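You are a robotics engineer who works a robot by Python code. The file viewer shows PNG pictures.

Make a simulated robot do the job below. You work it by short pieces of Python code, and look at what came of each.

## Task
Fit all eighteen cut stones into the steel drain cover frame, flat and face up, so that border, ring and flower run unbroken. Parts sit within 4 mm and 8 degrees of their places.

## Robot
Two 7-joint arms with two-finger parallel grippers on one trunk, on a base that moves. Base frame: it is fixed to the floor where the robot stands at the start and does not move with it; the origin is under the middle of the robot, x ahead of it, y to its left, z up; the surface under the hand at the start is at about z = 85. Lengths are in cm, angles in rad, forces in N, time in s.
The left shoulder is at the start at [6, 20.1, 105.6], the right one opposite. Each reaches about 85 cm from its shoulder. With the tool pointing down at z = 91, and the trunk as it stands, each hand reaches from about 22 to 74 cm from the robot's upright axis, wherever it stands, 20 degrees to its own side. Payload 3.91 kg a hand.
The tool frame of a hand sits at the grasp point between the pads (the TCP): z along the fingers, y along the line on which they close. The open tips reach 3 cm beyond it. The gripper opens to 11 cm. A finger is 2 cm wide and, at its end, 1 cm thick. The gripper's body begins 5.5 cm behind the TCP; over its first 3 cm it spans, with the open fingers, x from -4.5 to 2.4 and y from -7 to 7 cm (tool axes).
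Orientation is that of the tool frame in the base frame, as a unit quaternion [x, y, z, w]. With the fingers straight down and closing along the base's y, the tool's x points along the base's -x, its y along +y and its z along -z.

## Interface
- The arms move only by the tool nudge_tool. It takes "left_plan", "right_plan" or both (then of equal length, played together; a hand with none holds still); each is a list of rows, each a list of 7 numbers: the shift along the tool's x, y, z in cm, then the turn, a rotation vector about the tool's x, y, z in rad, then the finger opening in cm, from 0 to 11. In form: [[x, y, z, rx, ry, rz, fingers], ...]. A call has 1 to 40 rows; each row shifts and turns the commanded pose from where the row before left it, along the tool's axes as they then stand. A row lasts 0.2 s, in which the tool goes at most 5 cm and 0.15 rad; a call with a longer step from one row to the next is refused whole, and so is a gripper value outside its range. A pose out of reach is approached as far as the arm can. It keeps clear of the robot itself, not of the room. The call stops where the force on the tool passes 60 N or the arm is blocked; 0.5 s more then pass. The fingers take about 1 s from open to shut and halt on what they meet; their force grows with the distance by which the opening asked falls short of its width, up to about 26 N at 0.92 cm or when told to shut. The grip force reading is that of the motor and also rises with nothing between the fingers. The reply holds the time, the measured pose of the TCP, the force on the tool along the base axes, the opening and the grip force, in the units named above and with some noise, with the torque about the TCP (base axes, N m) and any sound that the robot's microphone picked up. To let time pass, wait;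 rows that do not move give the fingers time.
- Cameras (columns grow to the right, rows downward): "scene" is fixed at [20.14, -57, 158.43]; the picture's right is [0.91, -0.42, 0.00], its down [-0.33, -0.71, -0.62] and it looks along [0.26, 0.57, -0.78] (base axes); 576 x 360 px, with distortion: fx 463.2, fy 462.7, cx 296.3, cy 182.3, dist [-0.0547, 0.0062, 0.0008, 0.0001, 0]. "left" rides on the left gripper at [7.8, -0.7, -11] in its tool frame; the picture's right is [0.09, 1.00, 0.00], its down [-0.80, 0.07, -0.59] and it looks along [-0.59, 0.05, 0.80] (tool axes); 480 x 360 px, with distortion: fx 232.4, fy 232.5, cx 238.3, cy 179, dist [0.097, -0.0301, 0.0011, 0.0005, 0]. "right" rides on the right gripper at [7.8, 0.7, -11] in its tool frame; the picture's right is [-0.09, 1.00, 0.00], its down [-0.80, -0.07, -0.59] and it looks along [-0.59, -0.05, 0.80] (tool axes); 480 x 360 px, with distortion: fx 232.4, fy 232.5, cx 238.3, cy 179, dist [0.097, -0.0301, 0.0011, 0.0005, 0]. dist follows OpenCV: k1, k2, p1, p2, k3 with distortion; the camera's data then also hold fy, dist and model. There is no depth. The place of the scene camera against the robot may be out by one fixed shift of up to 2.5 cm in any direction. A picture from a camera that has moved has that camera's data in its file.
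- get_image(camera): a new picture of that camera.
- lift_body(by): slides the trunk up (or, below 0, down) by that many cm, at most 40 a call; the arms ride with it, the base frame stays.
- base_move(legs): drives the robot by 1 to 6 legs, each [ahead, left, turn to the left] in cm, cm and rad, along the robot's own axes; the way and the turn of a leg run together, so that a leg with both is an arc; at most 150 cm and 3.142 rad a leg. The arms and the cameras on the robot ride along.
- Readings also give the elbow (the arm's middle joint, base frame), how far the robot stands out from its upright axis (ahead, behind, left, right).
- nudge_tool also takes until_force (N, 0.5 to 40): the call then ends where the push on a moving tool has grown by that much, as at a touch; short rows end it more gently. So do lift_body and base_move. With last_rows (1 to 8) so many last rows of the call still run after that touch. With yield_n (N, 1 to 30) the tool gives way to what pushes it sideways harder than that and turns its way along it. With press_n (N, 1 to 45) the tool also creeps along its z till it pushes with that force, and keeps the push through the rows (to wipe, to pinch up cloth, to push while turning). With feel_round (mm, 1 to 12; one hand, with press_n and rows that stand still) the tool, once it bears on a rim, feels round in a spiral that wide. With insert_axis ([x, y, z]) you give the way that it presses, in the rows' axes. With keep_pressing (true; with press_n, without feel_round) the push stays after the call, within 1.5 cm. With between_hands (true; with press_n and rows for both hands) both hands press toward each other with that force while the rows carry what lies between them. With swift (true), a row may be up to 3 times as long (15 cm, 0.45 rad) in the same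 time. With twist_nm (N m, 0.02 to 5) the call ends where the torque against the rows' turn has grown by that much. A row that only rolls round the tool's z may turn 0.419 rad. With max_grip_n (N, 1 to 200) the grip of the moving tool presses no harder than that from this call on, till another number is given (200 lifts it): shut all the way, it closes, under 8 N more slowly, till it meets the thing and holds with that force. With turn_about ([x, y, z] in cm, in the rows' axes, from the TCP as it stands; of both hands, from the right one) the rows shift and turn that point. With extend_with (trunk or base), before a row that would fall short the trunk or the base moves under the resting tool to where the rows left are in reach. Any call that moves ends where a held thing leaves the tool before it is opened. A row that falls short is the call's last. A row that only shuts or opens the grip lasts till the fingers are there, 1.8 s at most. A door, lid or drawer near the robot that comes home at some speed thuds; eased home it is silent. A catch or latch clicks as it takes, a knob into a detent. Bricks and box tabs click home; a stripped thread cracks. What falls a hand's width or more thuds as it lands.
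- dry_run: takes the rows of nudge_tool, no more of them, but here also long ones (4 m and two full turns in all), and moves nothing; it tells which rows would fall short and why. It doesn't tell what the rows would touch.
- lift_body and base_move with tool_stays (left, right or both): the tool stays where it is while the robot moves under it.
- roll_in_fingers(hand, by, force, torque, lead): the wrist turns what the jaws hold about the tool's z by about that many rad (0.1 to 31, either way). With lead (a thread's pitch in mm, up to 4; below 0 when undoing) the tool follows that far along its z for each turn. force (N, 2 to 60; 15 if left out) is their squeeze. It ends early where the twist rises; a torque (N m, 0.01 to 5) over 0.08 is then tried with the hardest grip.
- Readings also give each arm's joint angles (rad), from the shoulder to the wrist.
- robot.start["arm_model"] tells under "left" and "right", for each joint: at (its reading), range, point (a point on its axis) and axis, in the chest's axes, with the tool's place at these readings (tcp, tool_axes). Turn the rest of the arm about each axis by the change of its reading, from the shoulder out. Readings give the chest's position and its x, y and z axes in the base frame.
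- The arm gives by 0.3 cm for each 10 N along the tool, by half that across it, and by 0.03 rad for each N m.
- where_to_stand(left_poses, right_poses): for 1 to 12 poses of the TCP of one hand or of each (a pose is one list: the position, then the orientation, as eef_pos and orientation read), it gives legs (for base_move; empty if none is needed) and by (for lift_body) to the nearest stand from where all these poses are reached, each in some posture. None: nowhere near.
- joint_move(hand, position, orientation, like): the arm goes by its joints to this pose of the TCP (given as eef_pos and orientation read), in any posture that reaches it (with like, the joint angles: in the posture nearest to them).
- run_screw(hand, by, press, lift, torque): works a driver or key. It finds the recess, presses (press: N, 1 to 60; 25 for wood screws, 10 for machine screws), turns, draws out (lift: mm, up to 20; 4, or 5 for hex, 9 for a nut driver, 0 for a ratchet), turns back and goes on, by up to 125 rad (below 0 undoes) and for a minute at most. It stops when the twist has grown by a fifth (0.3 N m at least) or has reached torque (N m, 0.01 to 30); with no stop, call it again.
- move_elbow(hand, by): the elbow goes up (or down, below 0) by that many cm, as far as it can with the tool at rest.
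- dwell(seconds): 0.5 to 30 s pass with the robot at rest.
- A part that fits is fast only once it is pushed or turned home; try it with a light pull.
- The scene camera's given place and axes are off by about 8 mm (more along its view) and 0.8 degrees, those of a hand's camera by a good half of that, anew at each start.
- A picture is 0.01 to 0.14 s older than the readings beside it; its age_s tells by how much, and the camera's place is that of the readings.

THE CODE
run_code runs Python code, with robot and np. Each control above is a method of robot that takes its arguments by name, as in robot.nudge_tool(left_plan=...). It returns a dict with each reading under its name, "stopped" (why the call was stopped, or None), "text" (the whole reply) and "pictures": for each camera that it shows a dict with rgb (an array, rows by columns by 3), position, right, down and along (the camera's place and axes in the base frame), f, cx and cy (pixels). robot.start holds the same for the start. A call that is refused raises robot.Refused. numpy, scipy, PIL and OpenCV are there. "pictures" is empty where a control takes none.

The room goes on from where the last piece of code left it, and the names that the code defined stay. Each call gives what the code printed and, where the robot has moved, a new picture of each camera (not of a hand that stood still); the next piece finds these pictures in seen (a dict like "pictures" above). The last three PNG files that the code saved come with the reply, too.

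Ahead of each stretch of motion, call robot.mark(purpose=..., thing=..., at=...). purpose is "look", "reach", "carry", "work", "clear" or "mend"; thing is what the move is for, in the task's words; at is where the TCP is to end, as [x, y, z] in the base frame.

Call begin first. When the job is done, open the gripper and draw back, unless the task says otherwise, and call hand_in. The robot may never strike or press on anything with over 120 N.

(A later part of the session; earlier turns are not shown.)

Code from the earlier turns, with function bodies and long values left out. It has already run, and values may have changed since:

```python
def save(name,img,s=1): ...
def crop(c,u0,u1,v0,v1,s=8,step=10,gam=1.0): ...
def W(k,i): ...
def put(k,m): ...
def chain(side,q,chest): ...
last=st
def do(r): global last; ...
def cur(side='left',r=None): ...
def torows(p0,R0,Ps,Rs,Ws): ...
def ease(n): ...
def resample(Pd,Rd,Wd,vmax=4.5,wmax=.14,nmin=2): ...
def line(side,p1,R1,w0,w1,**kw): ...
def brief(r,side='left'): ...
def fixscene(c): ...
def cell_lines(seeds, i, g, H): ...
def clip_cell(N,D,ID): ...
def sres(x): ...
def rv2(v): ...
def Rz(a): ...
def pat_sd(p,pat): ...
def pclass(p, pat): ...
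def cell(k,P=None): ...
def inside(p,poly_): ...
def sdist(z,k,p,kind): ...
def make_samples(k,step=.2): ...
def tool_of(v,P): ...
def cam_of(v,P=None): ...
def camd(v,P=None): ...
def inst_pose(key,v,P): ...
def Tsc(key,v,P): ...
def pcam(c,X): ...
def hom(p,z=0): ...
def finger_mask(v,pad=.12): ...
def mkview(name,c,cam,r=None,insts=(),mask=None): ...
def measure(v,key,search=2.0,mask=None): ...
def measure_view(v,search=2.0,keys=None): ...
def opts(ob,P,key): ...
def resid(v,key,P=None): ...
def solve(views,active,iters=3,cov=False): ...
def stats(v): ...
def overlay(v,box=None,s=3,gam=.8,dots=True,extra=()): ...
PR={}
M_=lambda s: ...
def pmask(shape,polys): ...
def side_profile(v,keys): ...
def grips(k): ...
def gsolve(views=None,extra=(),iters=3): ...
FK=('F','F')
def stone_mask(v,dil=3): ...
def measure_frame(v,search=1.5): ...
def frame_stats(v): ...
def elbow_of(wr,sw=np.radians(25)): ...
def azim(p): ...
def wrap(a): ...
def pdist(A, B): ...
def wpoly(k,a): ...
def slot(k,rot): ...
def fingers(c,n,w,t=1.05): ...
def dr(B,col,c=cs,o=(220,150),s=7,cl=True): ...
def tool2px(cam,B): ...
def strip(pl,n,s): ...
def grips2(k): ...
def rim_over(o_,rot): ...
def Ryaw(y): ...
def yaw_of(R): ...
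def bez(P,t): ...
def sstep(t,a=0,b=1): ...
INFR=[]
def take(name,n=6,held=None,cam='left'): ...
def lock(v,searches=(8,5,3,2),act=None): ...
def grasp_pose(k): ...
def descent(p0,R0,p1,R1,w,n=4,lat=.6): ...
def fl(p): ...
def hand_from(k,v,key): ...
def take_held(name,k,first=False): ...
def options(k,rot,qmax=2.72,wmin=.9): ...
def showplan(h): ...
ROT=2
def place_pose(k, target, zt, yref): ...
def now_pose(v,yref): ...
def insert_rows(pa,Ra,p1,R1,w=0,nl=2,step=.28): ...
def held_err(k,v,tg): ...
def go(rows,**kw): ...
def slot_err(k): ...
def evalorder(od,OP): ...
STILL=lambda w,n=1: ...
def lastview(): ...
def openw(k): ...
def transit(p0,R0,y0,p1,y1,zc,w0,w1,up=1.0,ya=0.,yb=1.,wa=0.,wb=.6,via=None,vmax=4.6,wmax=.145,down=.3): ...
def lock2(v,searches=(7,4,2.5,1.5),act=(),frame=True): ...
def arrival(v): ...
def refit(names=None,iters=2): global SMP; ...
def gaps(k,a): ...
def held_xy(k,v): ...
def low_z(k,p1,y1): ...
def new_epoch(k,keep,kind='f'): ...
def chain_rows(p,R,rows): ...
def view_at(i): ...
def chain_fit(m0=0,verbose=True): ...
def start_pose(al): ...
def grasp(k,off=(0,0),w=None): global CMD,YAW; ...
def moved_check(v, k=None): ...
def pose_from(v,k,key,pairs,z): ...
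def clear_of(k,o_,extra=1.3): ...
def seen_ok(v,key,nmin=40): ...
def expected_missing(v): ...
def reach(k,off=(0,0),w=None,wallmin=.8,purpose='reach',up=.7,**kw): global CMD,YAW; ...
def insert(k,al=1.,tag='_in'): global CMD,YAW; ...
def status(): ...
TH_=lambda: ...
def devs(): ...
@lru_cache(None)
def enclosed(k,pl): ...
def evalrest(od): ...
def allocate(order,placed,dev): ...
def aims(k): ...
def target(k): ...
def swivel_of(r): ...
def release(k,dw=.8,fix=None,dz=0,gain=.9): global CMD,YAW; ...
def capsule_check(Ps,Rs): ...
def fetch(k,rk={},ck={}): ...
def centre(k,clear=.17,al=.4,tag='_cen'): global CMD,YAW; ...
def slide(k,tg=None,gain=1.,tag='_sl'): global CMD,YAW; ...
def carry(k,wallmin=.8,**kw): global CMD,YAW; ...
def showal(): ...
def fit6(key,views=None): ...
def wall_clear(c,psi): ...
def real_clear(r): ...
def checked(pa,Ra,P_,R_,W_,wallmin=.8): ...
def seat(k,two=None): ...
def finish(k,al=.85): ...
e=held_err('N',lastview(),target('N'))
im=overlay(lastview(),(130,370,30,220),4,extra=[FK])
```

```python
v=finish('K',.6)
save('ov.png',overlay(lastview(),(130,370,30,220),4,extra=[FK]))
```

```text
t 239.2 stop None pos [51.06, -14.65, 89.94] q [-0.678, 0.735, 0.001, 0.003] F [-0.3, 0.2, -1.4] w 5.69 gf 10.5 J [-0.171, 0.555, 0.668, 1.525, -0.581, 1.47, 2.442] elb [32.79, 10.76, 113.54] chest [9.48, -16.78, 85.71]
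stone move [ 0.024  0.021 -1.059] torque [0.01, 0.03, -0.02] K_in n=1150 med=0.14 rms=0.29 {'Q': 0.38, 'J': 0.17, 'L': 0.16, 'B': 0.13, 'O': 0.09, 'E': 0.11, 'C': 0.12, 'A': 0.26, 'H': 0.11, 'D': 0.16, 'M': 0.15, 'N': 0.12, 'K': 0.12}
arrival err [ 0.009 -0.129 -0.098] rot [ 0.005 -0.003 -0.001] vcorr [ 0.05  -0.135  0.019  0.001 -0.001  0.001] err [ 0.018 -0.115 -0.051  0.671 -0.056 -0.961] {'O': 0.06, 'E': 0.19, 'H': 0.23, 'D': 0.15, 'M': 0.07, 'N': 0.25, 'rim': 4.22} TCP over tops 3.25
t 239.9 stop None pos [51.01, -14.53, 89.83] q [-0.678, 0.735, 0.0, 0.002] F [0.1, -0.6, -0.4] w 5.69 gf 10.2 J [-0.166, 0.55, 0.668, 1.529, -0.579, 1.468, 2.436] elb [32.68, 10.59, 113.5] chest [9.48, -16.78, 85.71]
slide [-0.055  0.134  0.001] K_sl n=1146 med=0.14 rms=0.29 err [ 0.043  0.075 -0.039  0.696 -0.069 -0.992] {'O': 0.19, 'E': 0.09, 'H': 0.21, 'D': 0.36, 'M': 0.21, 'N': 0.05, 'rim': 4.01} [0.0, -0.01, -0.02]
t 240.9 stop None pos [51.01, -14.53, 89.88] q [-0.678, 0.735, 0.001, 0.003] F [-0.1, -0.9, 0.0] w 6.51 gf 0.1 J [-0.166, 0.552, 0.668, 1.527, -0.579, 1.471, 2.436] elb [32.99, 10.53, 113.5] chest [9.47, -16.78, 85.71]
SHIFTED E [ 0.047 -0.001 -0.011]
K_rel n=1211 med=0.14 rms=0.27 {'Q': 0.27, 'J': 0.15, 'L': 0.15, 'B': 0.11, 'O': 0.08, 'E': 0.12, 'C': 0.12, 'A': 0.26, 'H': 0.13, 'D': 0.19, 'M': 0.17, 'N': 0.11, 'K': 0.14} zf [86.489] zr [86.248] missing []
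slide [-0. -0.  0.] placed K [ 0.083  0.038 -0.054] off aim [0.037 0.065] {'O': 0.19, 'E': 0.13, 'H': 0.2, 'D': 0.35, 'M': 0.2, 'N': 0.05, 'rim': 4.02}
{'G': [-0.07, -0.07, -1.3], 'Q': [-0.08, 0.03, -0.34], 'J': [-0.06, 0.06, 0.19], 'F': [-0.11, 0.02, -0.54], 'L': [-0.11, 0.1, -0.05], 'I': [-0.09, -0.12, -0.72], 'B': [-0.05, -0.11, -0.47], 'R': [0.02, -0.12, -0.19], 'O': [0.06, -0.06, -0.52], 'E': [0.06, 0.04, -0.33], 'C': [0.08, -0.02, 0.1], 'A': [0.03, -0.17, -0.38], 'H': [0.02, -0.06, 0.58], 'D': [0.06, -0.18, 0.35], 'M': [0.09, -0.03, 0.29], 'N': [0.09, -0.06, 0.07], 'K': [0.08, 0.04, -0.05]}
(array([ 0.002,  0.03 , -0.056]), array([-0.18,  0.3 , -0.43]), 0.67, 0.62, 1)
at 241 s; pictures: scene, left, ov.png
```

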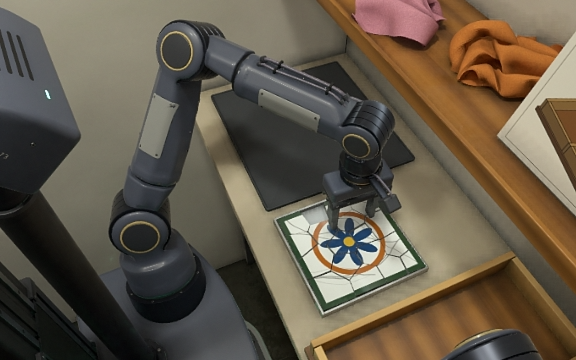

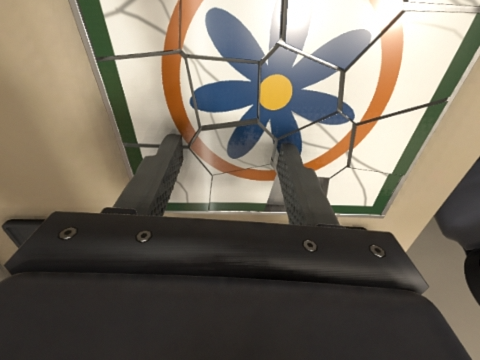

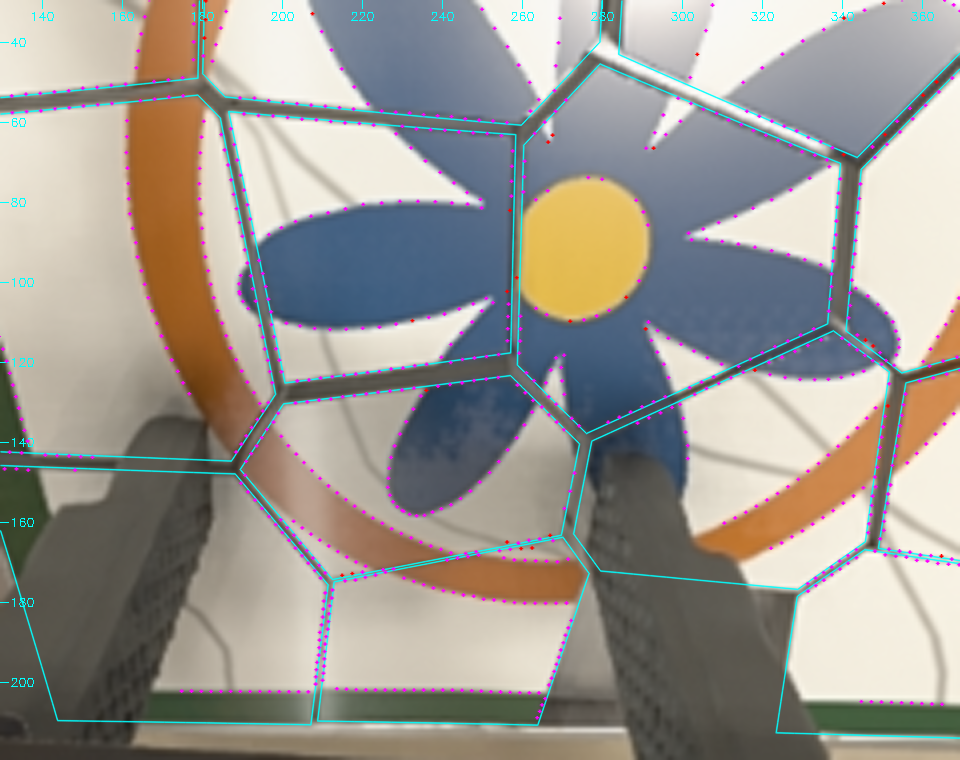

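```python
showal(); v=fetch('P'); print(aims('P'),slot('P',ROT)); print(fit6(('f','K')),fit6(('f','N')))
im=overlay(lastview(),(130,370,30,220),4,extra=[FK]); save('ov.png',im)
```

```text
{'P': ([-0.05, 0.0], [-0.04, 0.0], 0.17)}
12 rows {'shelf': 1.1, 'wall': 3.1, 'elbow': 12.9, 'q7': 2.3} every row is in reach
t 244.1 stop None pos [67.8, 11.61, 90.78] q [0.783, -0.622, 0.001, 0.001] F [-0.4, -0.4, -0.4] w 5.18 gf 0.1 J [0.208, 0.714, 0.524, 0.878, -0.675, 1.676, 1.957] elb [36.66, 16.86, 108.01] chest [9.65, -16.7, 85.58]
P_pre n=87 med=0.07 rms=0.13 arrival err [ 0.011  0.076 -0.064] rot [-0.003  0.    -0.001] vcorr [ 0.068  0.004 -0.024  0.     0.     0.001] stone moved [ 0.     0.    -0.001] missing []
t 246.5 stop None pos [67.67, 11.57, 89.39] q [0.784, -0.62, 0.001, -0.002] F [0.2, -0.3, 1.7] w 3.74 gf 10.0 J [0.222, 0.709, 0.515, 0.934, -0.674, 1.625, 1.977] elb [36.71, 17.13, 108.28] chest [9.64, -16.7, 85.58]
P_grip n=61 med=0.11 rms=0.14 arrival err [-0.131  0.034 -0.009] rot [-0.    -0.005  0.005] vcorr [ 0.  0.  0. -0.  0. -0.] held [-0.487  0.117 -3.093  2.705 -0.003  0.008] change [-0.011 -0.026  0.006  0.045 -0.003  0.008] width model 3.82 61 0.11
19 rows {'shelf': 1.0, 'wall': 3.1, 'elbow': 12.6, 'q7': 1.86} every row is in reach
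t 250.6 stop None pos [45.44, -10.45, 90.83] q [0.032, 0.999, 0.0, 0.002] F [-0.1, -0.3, -0.5] w 3.74 gf 10.2 J [0.161, 0.424, 1.035, 1.745, -0.585, 1.492, 0.96] elb [29.21, 16.09, 113.87] chest [9.5, -16.79, 85.63]
P_hov n=1036 med=0.13 rms=0.25 {'G': (38, 0.07), 'Q': (149, 0.14), 'J': (169, 0.11), 'F': (81, 0.09), 'L': (113, 0.12), 'I': (27, 0.15), 'C': (94, 0.19), 'A': (67, 0.17), 'H': (70, 0.07), 'D': (32, 0.34), 'M': (96, 0.16), 'N': (46, 0.11), 'K': (7, 0.4), 'P': (47, 0.1)} None
arrival err [-0.097 -0.142 -0.007] rot [ 0.001 -0.001  0.002] vcorr [-0.079  0.101 -0.017  0.002  0.001 -0.   ] held [-0.502  0.118 -3.09   2.75   0.007  0.008] change [-0.014  0.001  0.003  0.045  0.008  0.004] err [-0.081 -0.136  0.284  1.755  0.432  0.285]
[] {'C': 0.06, 'H': 0.05, 'N': 0.21, 'rim': 0.35} entry clearance 0.17391475229015846
(array([ 46.061, -10.167,   3.126]), array([ 46.099, -10.172,   3.126]), np.float64(0.17391475229015846)) [ 46.009 -10.162   3.126]
(array([ 0.   , -0.007,  0.009]), array([-0.2 , -0.27, -0.34]), 0.7, 0.68, 2) (array([-0.001, -0.   ,  0.003]), array([-0.05, -0.2 , -0.31]), 0.44, 0.45, 6)
at 251 s; pictures: scene, left, ov.png
```

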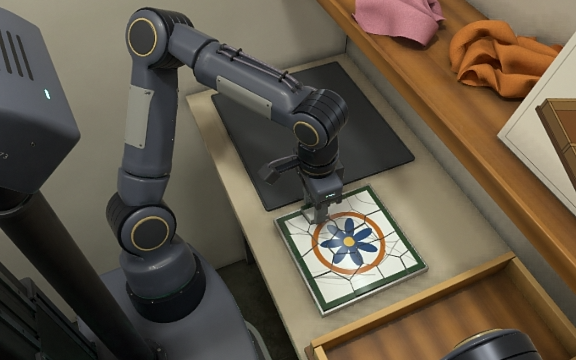

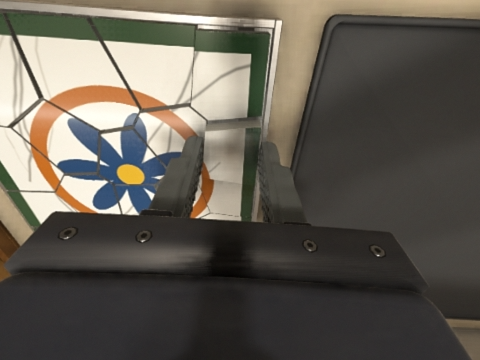

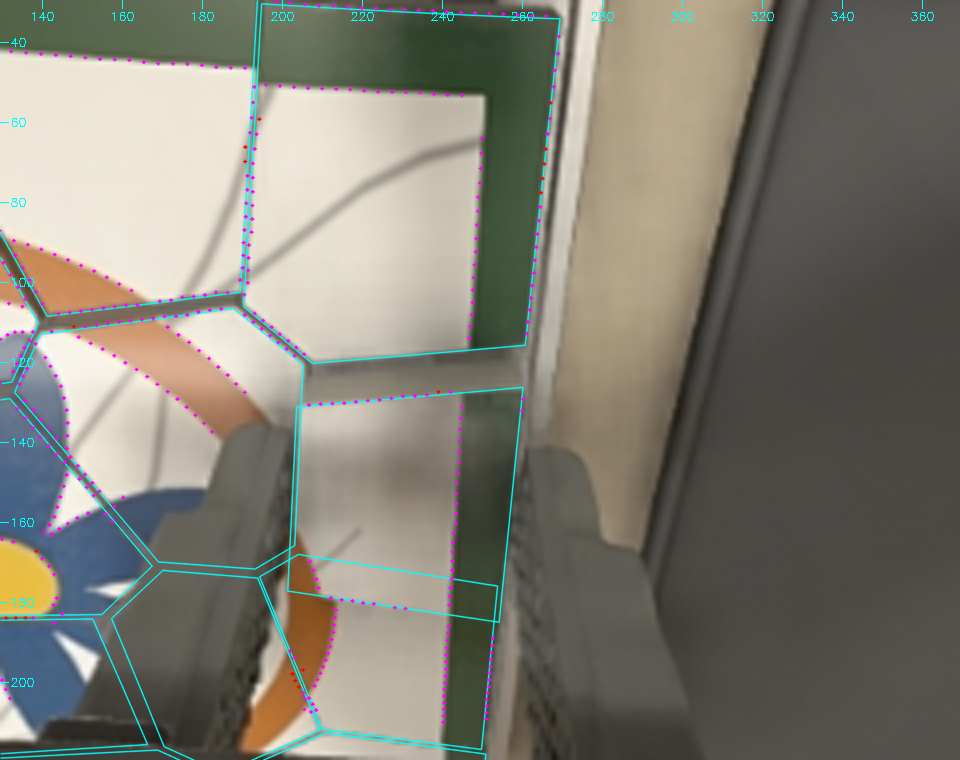

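```python
centre('P'); e=held_err('P',lastview(),target('P')); assert np.linalg.norm(e[:2])<.13
k='P'; v=insert(k,.85)
F=last['left_wrist_force']; T=last['left_torque']
assert v['stop'] is None and v['hr']<.22 and F[2]<1.8 and np.hypot(T[0],T[1])<.09,'contact?'
assert np.linalg.norm(held_err(k,v,slot(k,ROT))[:2])<.22
v=release(k,fix=False); status(); print(fit6(('f',k)))
save('ov.png',overlay(lastview(),(130,370,30,220),4,extra=[FK]))
```

```text
t 251.2 stop None pos [45.53, -10.27, 90.6] q [0.031, 1.0, 0.0, 0.001] F [-0.6, 0.7, 0.5] w 3.74 gf 10.2 J [0.164, 0.424, 1.033, 1.749, -0.586, 1.487, 0.958] elb [29.21, 16.09, 113.87] chest [9.5, -16.79, 85.63]
centre [ 0.025  0.063 -0.229] P_cen n=1018 med=0.13 rms=0.25 arrival err [-0.045 -0.034  0.061] rot [ 0.001 -0.001  0.006] vcorr [ 0.024 -0.09   0.034  0.002  0.001  0.001] err [-0.044 -0.029  0.343  1.592  0.451  0.31 ] {'C': 0.11, 'H': 0.17, 'N': 0.19, 'rim': 0.24}
t 252.7 stop None pos [45.62, -10.37, 89.88] q [0.035, 0.999, -0.001, 0.002] F [0.3, 0.5, 0.4] w 3.74 gf 10.2 J [0.168, 0.431, 1.028, 1.766, -0.595, 1.466, 0.955] elb [29.18, 16.12, 113.64] chest [9.5, -16.79, 85.63]
stone move [ 0.033  0.023 -0.744] torque [0.0, 0.01, -0.02] P_in n=925 med=0.13 rms=0.25 {'G': 0.04, 'Q': 0.13, 'J': 0.11, 'F': 0.09, 'L': 0.13, 'C': 0.18, 'A': 0.15, 'H': 0.09, 'D': 0.59, 'M': 0.17, 'N': 0.12, 'P': 0.1}
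arrival err [-0.003 -0.009 -0.044] rot [ 0.001  0.001 -0.002] vcorr [-0.047 -0.009  0.061 -0.001  0.    -0.   ] err [-0.004 -0.007 -0.139  0.796  0.521  0.268] {'C': 0.15, 'H': 0.18, 'N': 0.16, 'rim': 0.23} TCP over tops 3.31
t 254.2 stop None pos [45.64, -10.34, 89.93] q [0.035, 0.999, 0.002, 0.0] F [-0.5, 0.5, -0.6] w 4.75 gf 0.0 J [0.166, 0.433, 1.026, 1.763, -0.593, 1.471, 0.953] elb [29.41, 16.17, 113.5] chest [9.5, -16.79, 85.63]
P_rel n=999 med=0.13 rms=0.26 {'G': 0.06, 'Q': 0.14, 'J': 0.12, 'F': 0.1, 'L': 0.11, 'C': 0.14, 'A': 0.17, 'H': 0.1, 'D': 0.6, 'M': 0.19, 'N': 0.14, 'K': 0.31, 'P': 0.13} zf [86.493] zr [86.253] missing []
slide [-0.  0.  0.] placed P [ 0.146 -0.005 -0.41 ] off aim [0.095 0.002] {'C': 0.21, 'H': 0.19, 'N': 0.09, 'rim': 0.2}
{'G': [-0.07, -0.07, -1.3], 'Q': [-0.08, 0.03, -0.34], 'J': [-0.06, 0.06, 0.19], 'F': [-0.11, 0.02, -0.54], 'L': [-0.11, 0.1, -0.05], 'I': [-0.09, -0.12, -0.72], 'B': [-0.05, -0.11, -0.48], 'R': [0.02, -0.12, -0.19], 'O': [0.06, -0.06, -0.52], 'E': [0.07, 0.04, -0.31], 'C': [0.08, -0.02, 0.1], 'A': [0.03, -0.17, -0.38], 'H': [0.02, -0.06, 0.55], 'D': [0.06, -0.18, 0.34], 'M': [0.09, -0.03, 0.32], 'N': [0.09, -0.06, 0.07], 'K': [0.09, 0.04, -0.14], 'P': [0.15, -0.0, -0.41]}
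(array([ 0.017, -0.001, -0.043]), array([-0.07, -0.7 ,  0.39]), 0.46, 0.34, 1)
at 254 s; pictures: scene, left, ov.png
```

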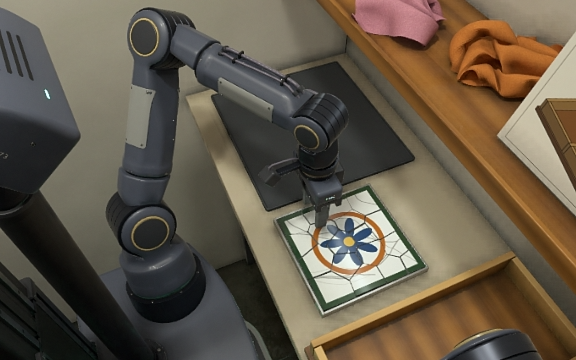

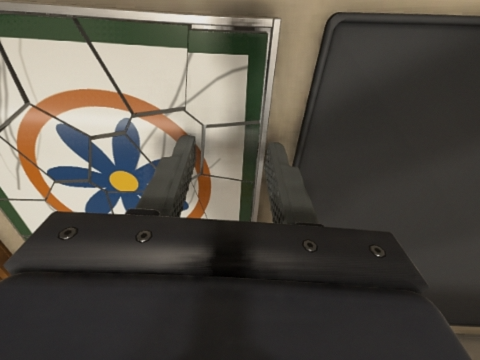

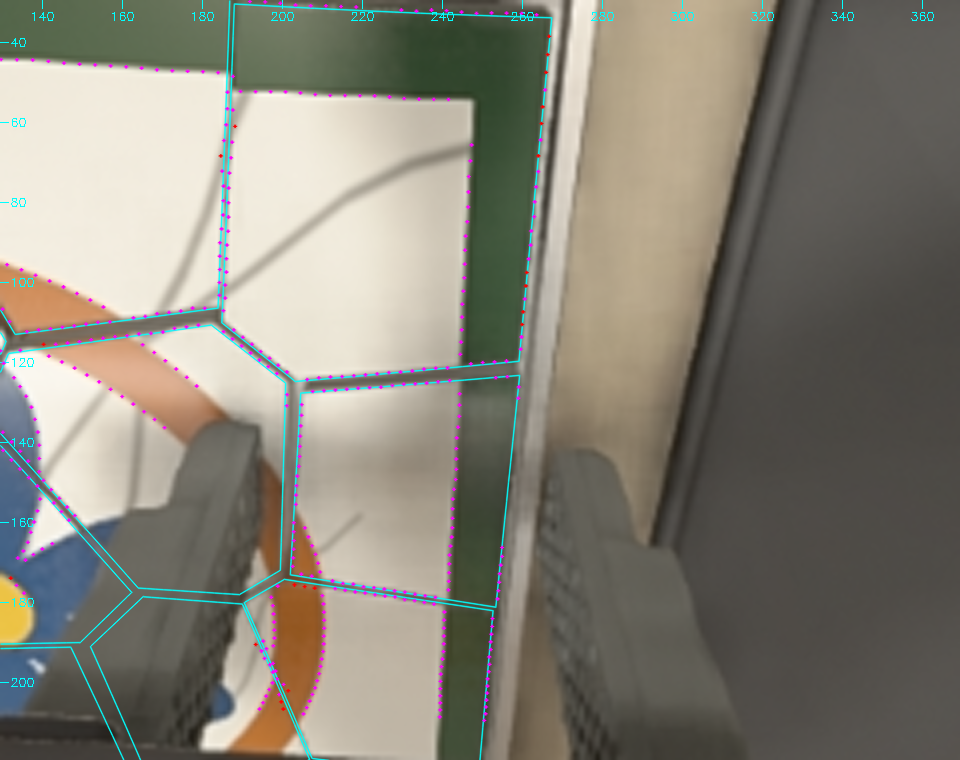

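```python
pa,Ra,ya=start_pose(0); pe=np.array([41.5,-16.,103.5])
t=np.linspace(0,1,200); Pd=bez([pa,pa+[0,0,6.],np.r_[pa[:2]*.6+pe[:2]*.4,100.5],pe],t); d=np.r_[0,np.cumsum(np.linalg.norm(np.diff(Pd,axis=0),axis=1))]
Wd=last['left_width']+(11-last['left_width'])*sstep(d/d[-1],.15,.9); vm=np.minimum(3.5,np.minimum(.9+1.2*d,1.2+1.0*(d[-1]-d)))
P_,R_,W_=resample(Pd,[Ra]*len(t),Wd,vmax=vm,wmax=.14)
rows=checked(pa,Ra,P_,R_,W_)
robot.mark(purpose='clear',thing='the finished drain cover',at=fl(pe))
r=go(rows); brief(r); CMD=(pe,Ra)
```

```text
9 rows {'shelf': 5.6, 'wall': 26.3, 'elbow': 13.8, 'q7': 0.89} every row is in reach
t 256.9 stop None pos [41.33, -16.0, 103.54] q [0.036, 0.999, -0.001, 0.002] F [0.1, 0.1, 0.1] w 10.99 gf 0.0 J [-0.169, 0.445, 1.059, 1.379, -0.52, 1.857, 1.105] elb [29.65, 11.63, 115.09] chest [9.49, -16.81, 85.67]
at 257 s; pictures: scene, left
```

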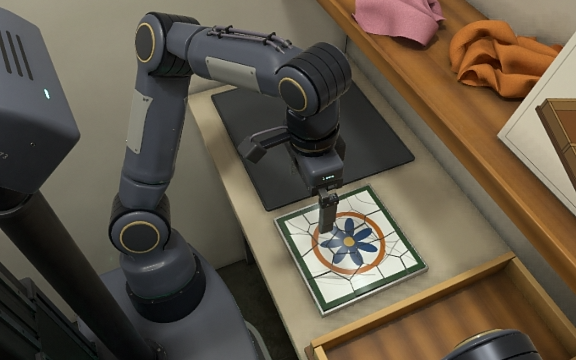

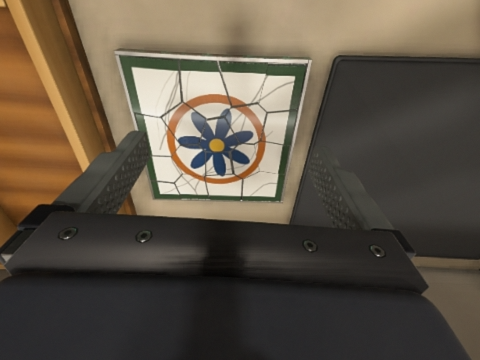

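```python
v=take('final'); lock2(v,(4,2.5,1.5)); print(stats(v),{o[1]:(len(v['obs'][o]['p']),round(float(np.median(np.abs(resid(v,o)))),2)) for o in v['obs']},expected_missing(v))
keep={k:PR[('f',k)].copy() for k in INFR}
solve([v],[('f',k) for k in INFR],4); fin={k:np.round(slot_err(k),2).tolist() for k in INFR}
for k in INFR: PR[('f',k)]=keep[k]
for k in INFR:
    f=fit6(('f',k)); print(k,'all views',np.round(slot_err(k),2),'last view only',fin[k],'dz %.2f'%f[0][2],'tilt',np.round(f[1][1:],1),'views',f[4])
save('ov.png',overlay(v,(105,325,40,215),5,dots=False,extra=[FK])); save('cr.png',crop(v['c'],105,325,40,215,5))
sc=robot.get_image(camera='scene')['pictures']['scene']['rgb']; import cv2
save('sc.png',cv2.resize(sc[170:330,260:440],None,fx=5,fy=5,interpolation=cv2.INTER_CUBIC))
```

```text
final n=2025 med=0.17 rms=0.31 {'G': (150, 0.14), 'Q': (125, 0.14), 'J': (155, 0.16), 'F': (115, 0.13), 'L': (108, 0.2), 'I': (69, 0.24), 'B': (91, 0.25), 'R': (79, 0.14), 'O': (138, 0.17), 'E': (140, 0.25), 'C': (105, 0.12), 'A': (107, 0.14), 'H': (126, 0.13), 'D': (81, 0.22), 'M': (69, 0.14), 'N': (108, 0.2), 'K': (104, 0.11), 'P': (72, 0.18)} []
G all views [-0.07 -0.07 -1.3 ] last view only [-0.08, -0.07, -1.35] dz -0.00 tilt [ 0. -0.] views 40
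Q all views [-0.08  0.03 -0.34] last view only [-0.08, 0.03, -0.22] dz -0.00 tilt [0.1 0.1] views 52
J all views [-0.06  0.06  0.19] last view only [-0.06, 0.05, 0.25] dz 0.00 tilt [-0.   0.1] views 45
F all views [-0.11  0.02 -0.54] last view only [-0.09, 0.02, -0.25] dz -0.00 tilt [-0.  0.] views 40
L all views [-0.11  0.1  -0.05] last view only [-0.11, 0.09, -0.33] dz 0.00 tilt [0.1 0. ] views 39
I all views [-0.09 -0.12 -0.72] last view only [-0.1, -0.13, 0.38] dz 0.00 tilt [-0.  0.] views 28
B all views [-0.05 -0.11 -0.48] last view only [-0.03, -0.11, -1.67] dz 0.01 tilt [ 0.  -0.1] views 26
R all views [ 0.02 -0.12 -0.19] last view only [0.04, -0.15, -0.05] dz 0.00 tilt [-0.  -0.2] views 18
O all views [ 0.06 -0.06 -0.52] last view only [0.07, -0.07, -0.62] dz 0.01 tilt [ 0.  -0.1] views 31
E all views [ 0.07  0.04 -0.31] last view only [0.07, 0.05, -0.08] dz -0.03 tilt [1.  0.8] views 2
C all views [ 0.08 -0.02  0.1 ] last view only [0.08, -0.01, 0.11] dz -0.00 tilt [-0.2  0.1] views 30
A all views [ 0.03 -0.17 -0.38] last view only [0.05, -0.17, -0.66] dz 0.01 tilt [0.3 0.3] views 20
H all views [ 0.02 -0.06  0.55] last view only [0.03, -0.06, 0.33] dz -0.01 tilt [-0.1  0.1] views 21
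D all views [ 0.06 -0.18  0.34] last view only [0.02, -0.18, 0.31] dz -0.01 tilt [0.1 0. ] views 18
M all views [ 0.09 -0.03  0.32] last view only [0.1, -0.03, 0.19] dz -0.00 tilt [0.1 0.1] views 15
N all views [ 0.09 -0.06  0.07] last view only [0.12, -0.06, 0.15] dz 0.00 tilt [-0.   0.1] views 10
K all views [ 0.09  0.04 -0.14] last view only [0.09, 0.04, -0.06] dz 0.01 tilt [0.  0.3] views 5
P all views [ 0.15 -0.   -0.41] last view only [0.15, 0.01, -0.2] dz -0.01 tilt [-0.8  0.8] views 2
at 257 s; pictures: ov.png, cr.png, sc.png
```

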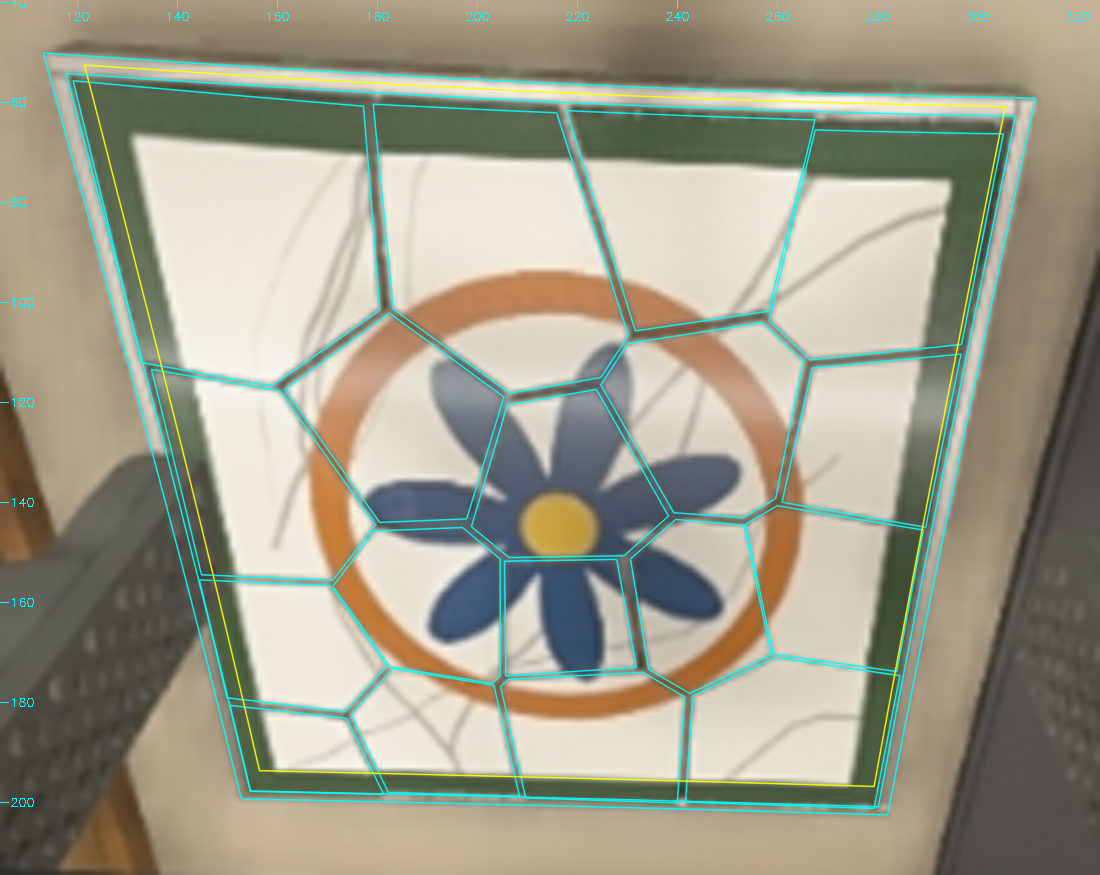

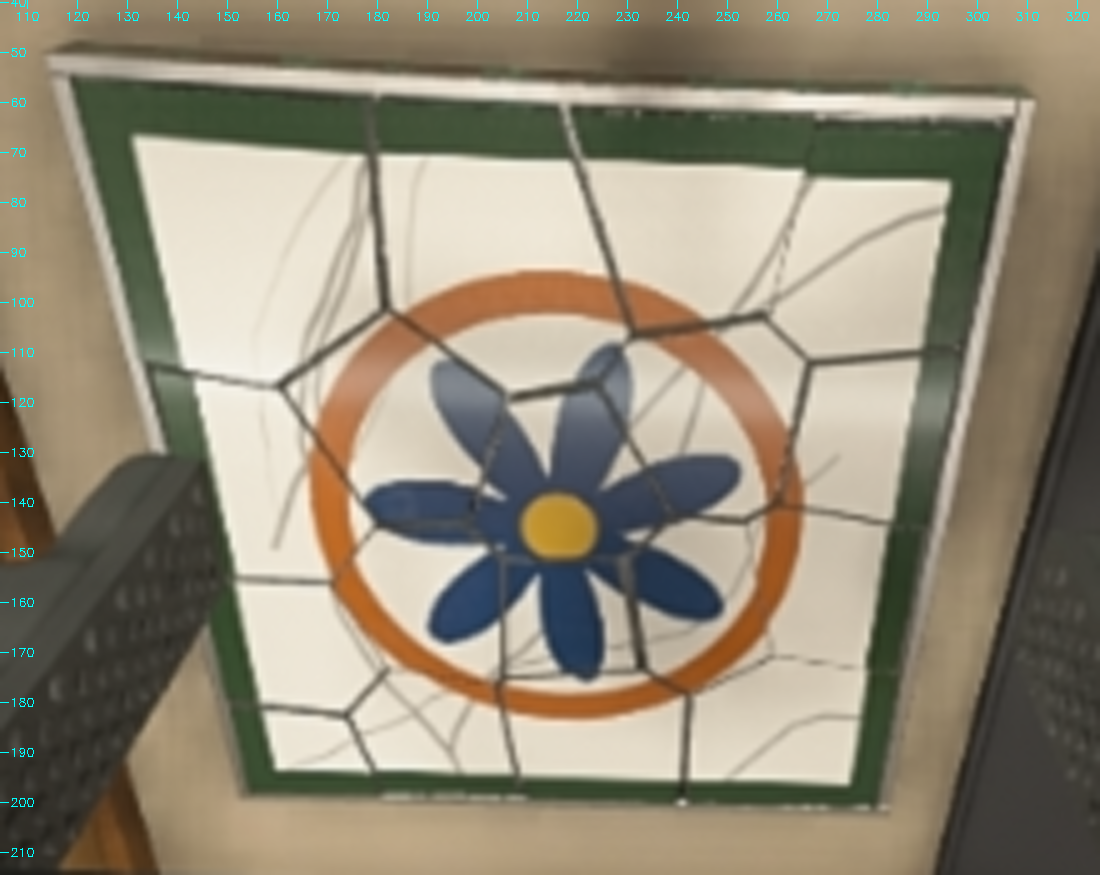

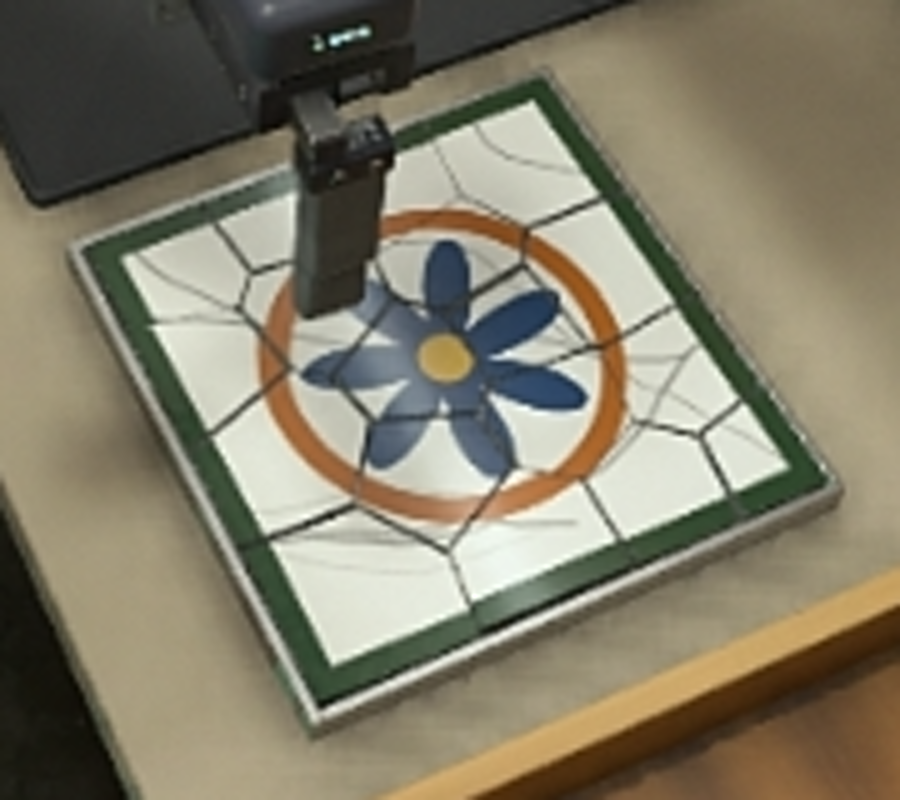

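Request:
hand_in()

```text
Handed in.
```

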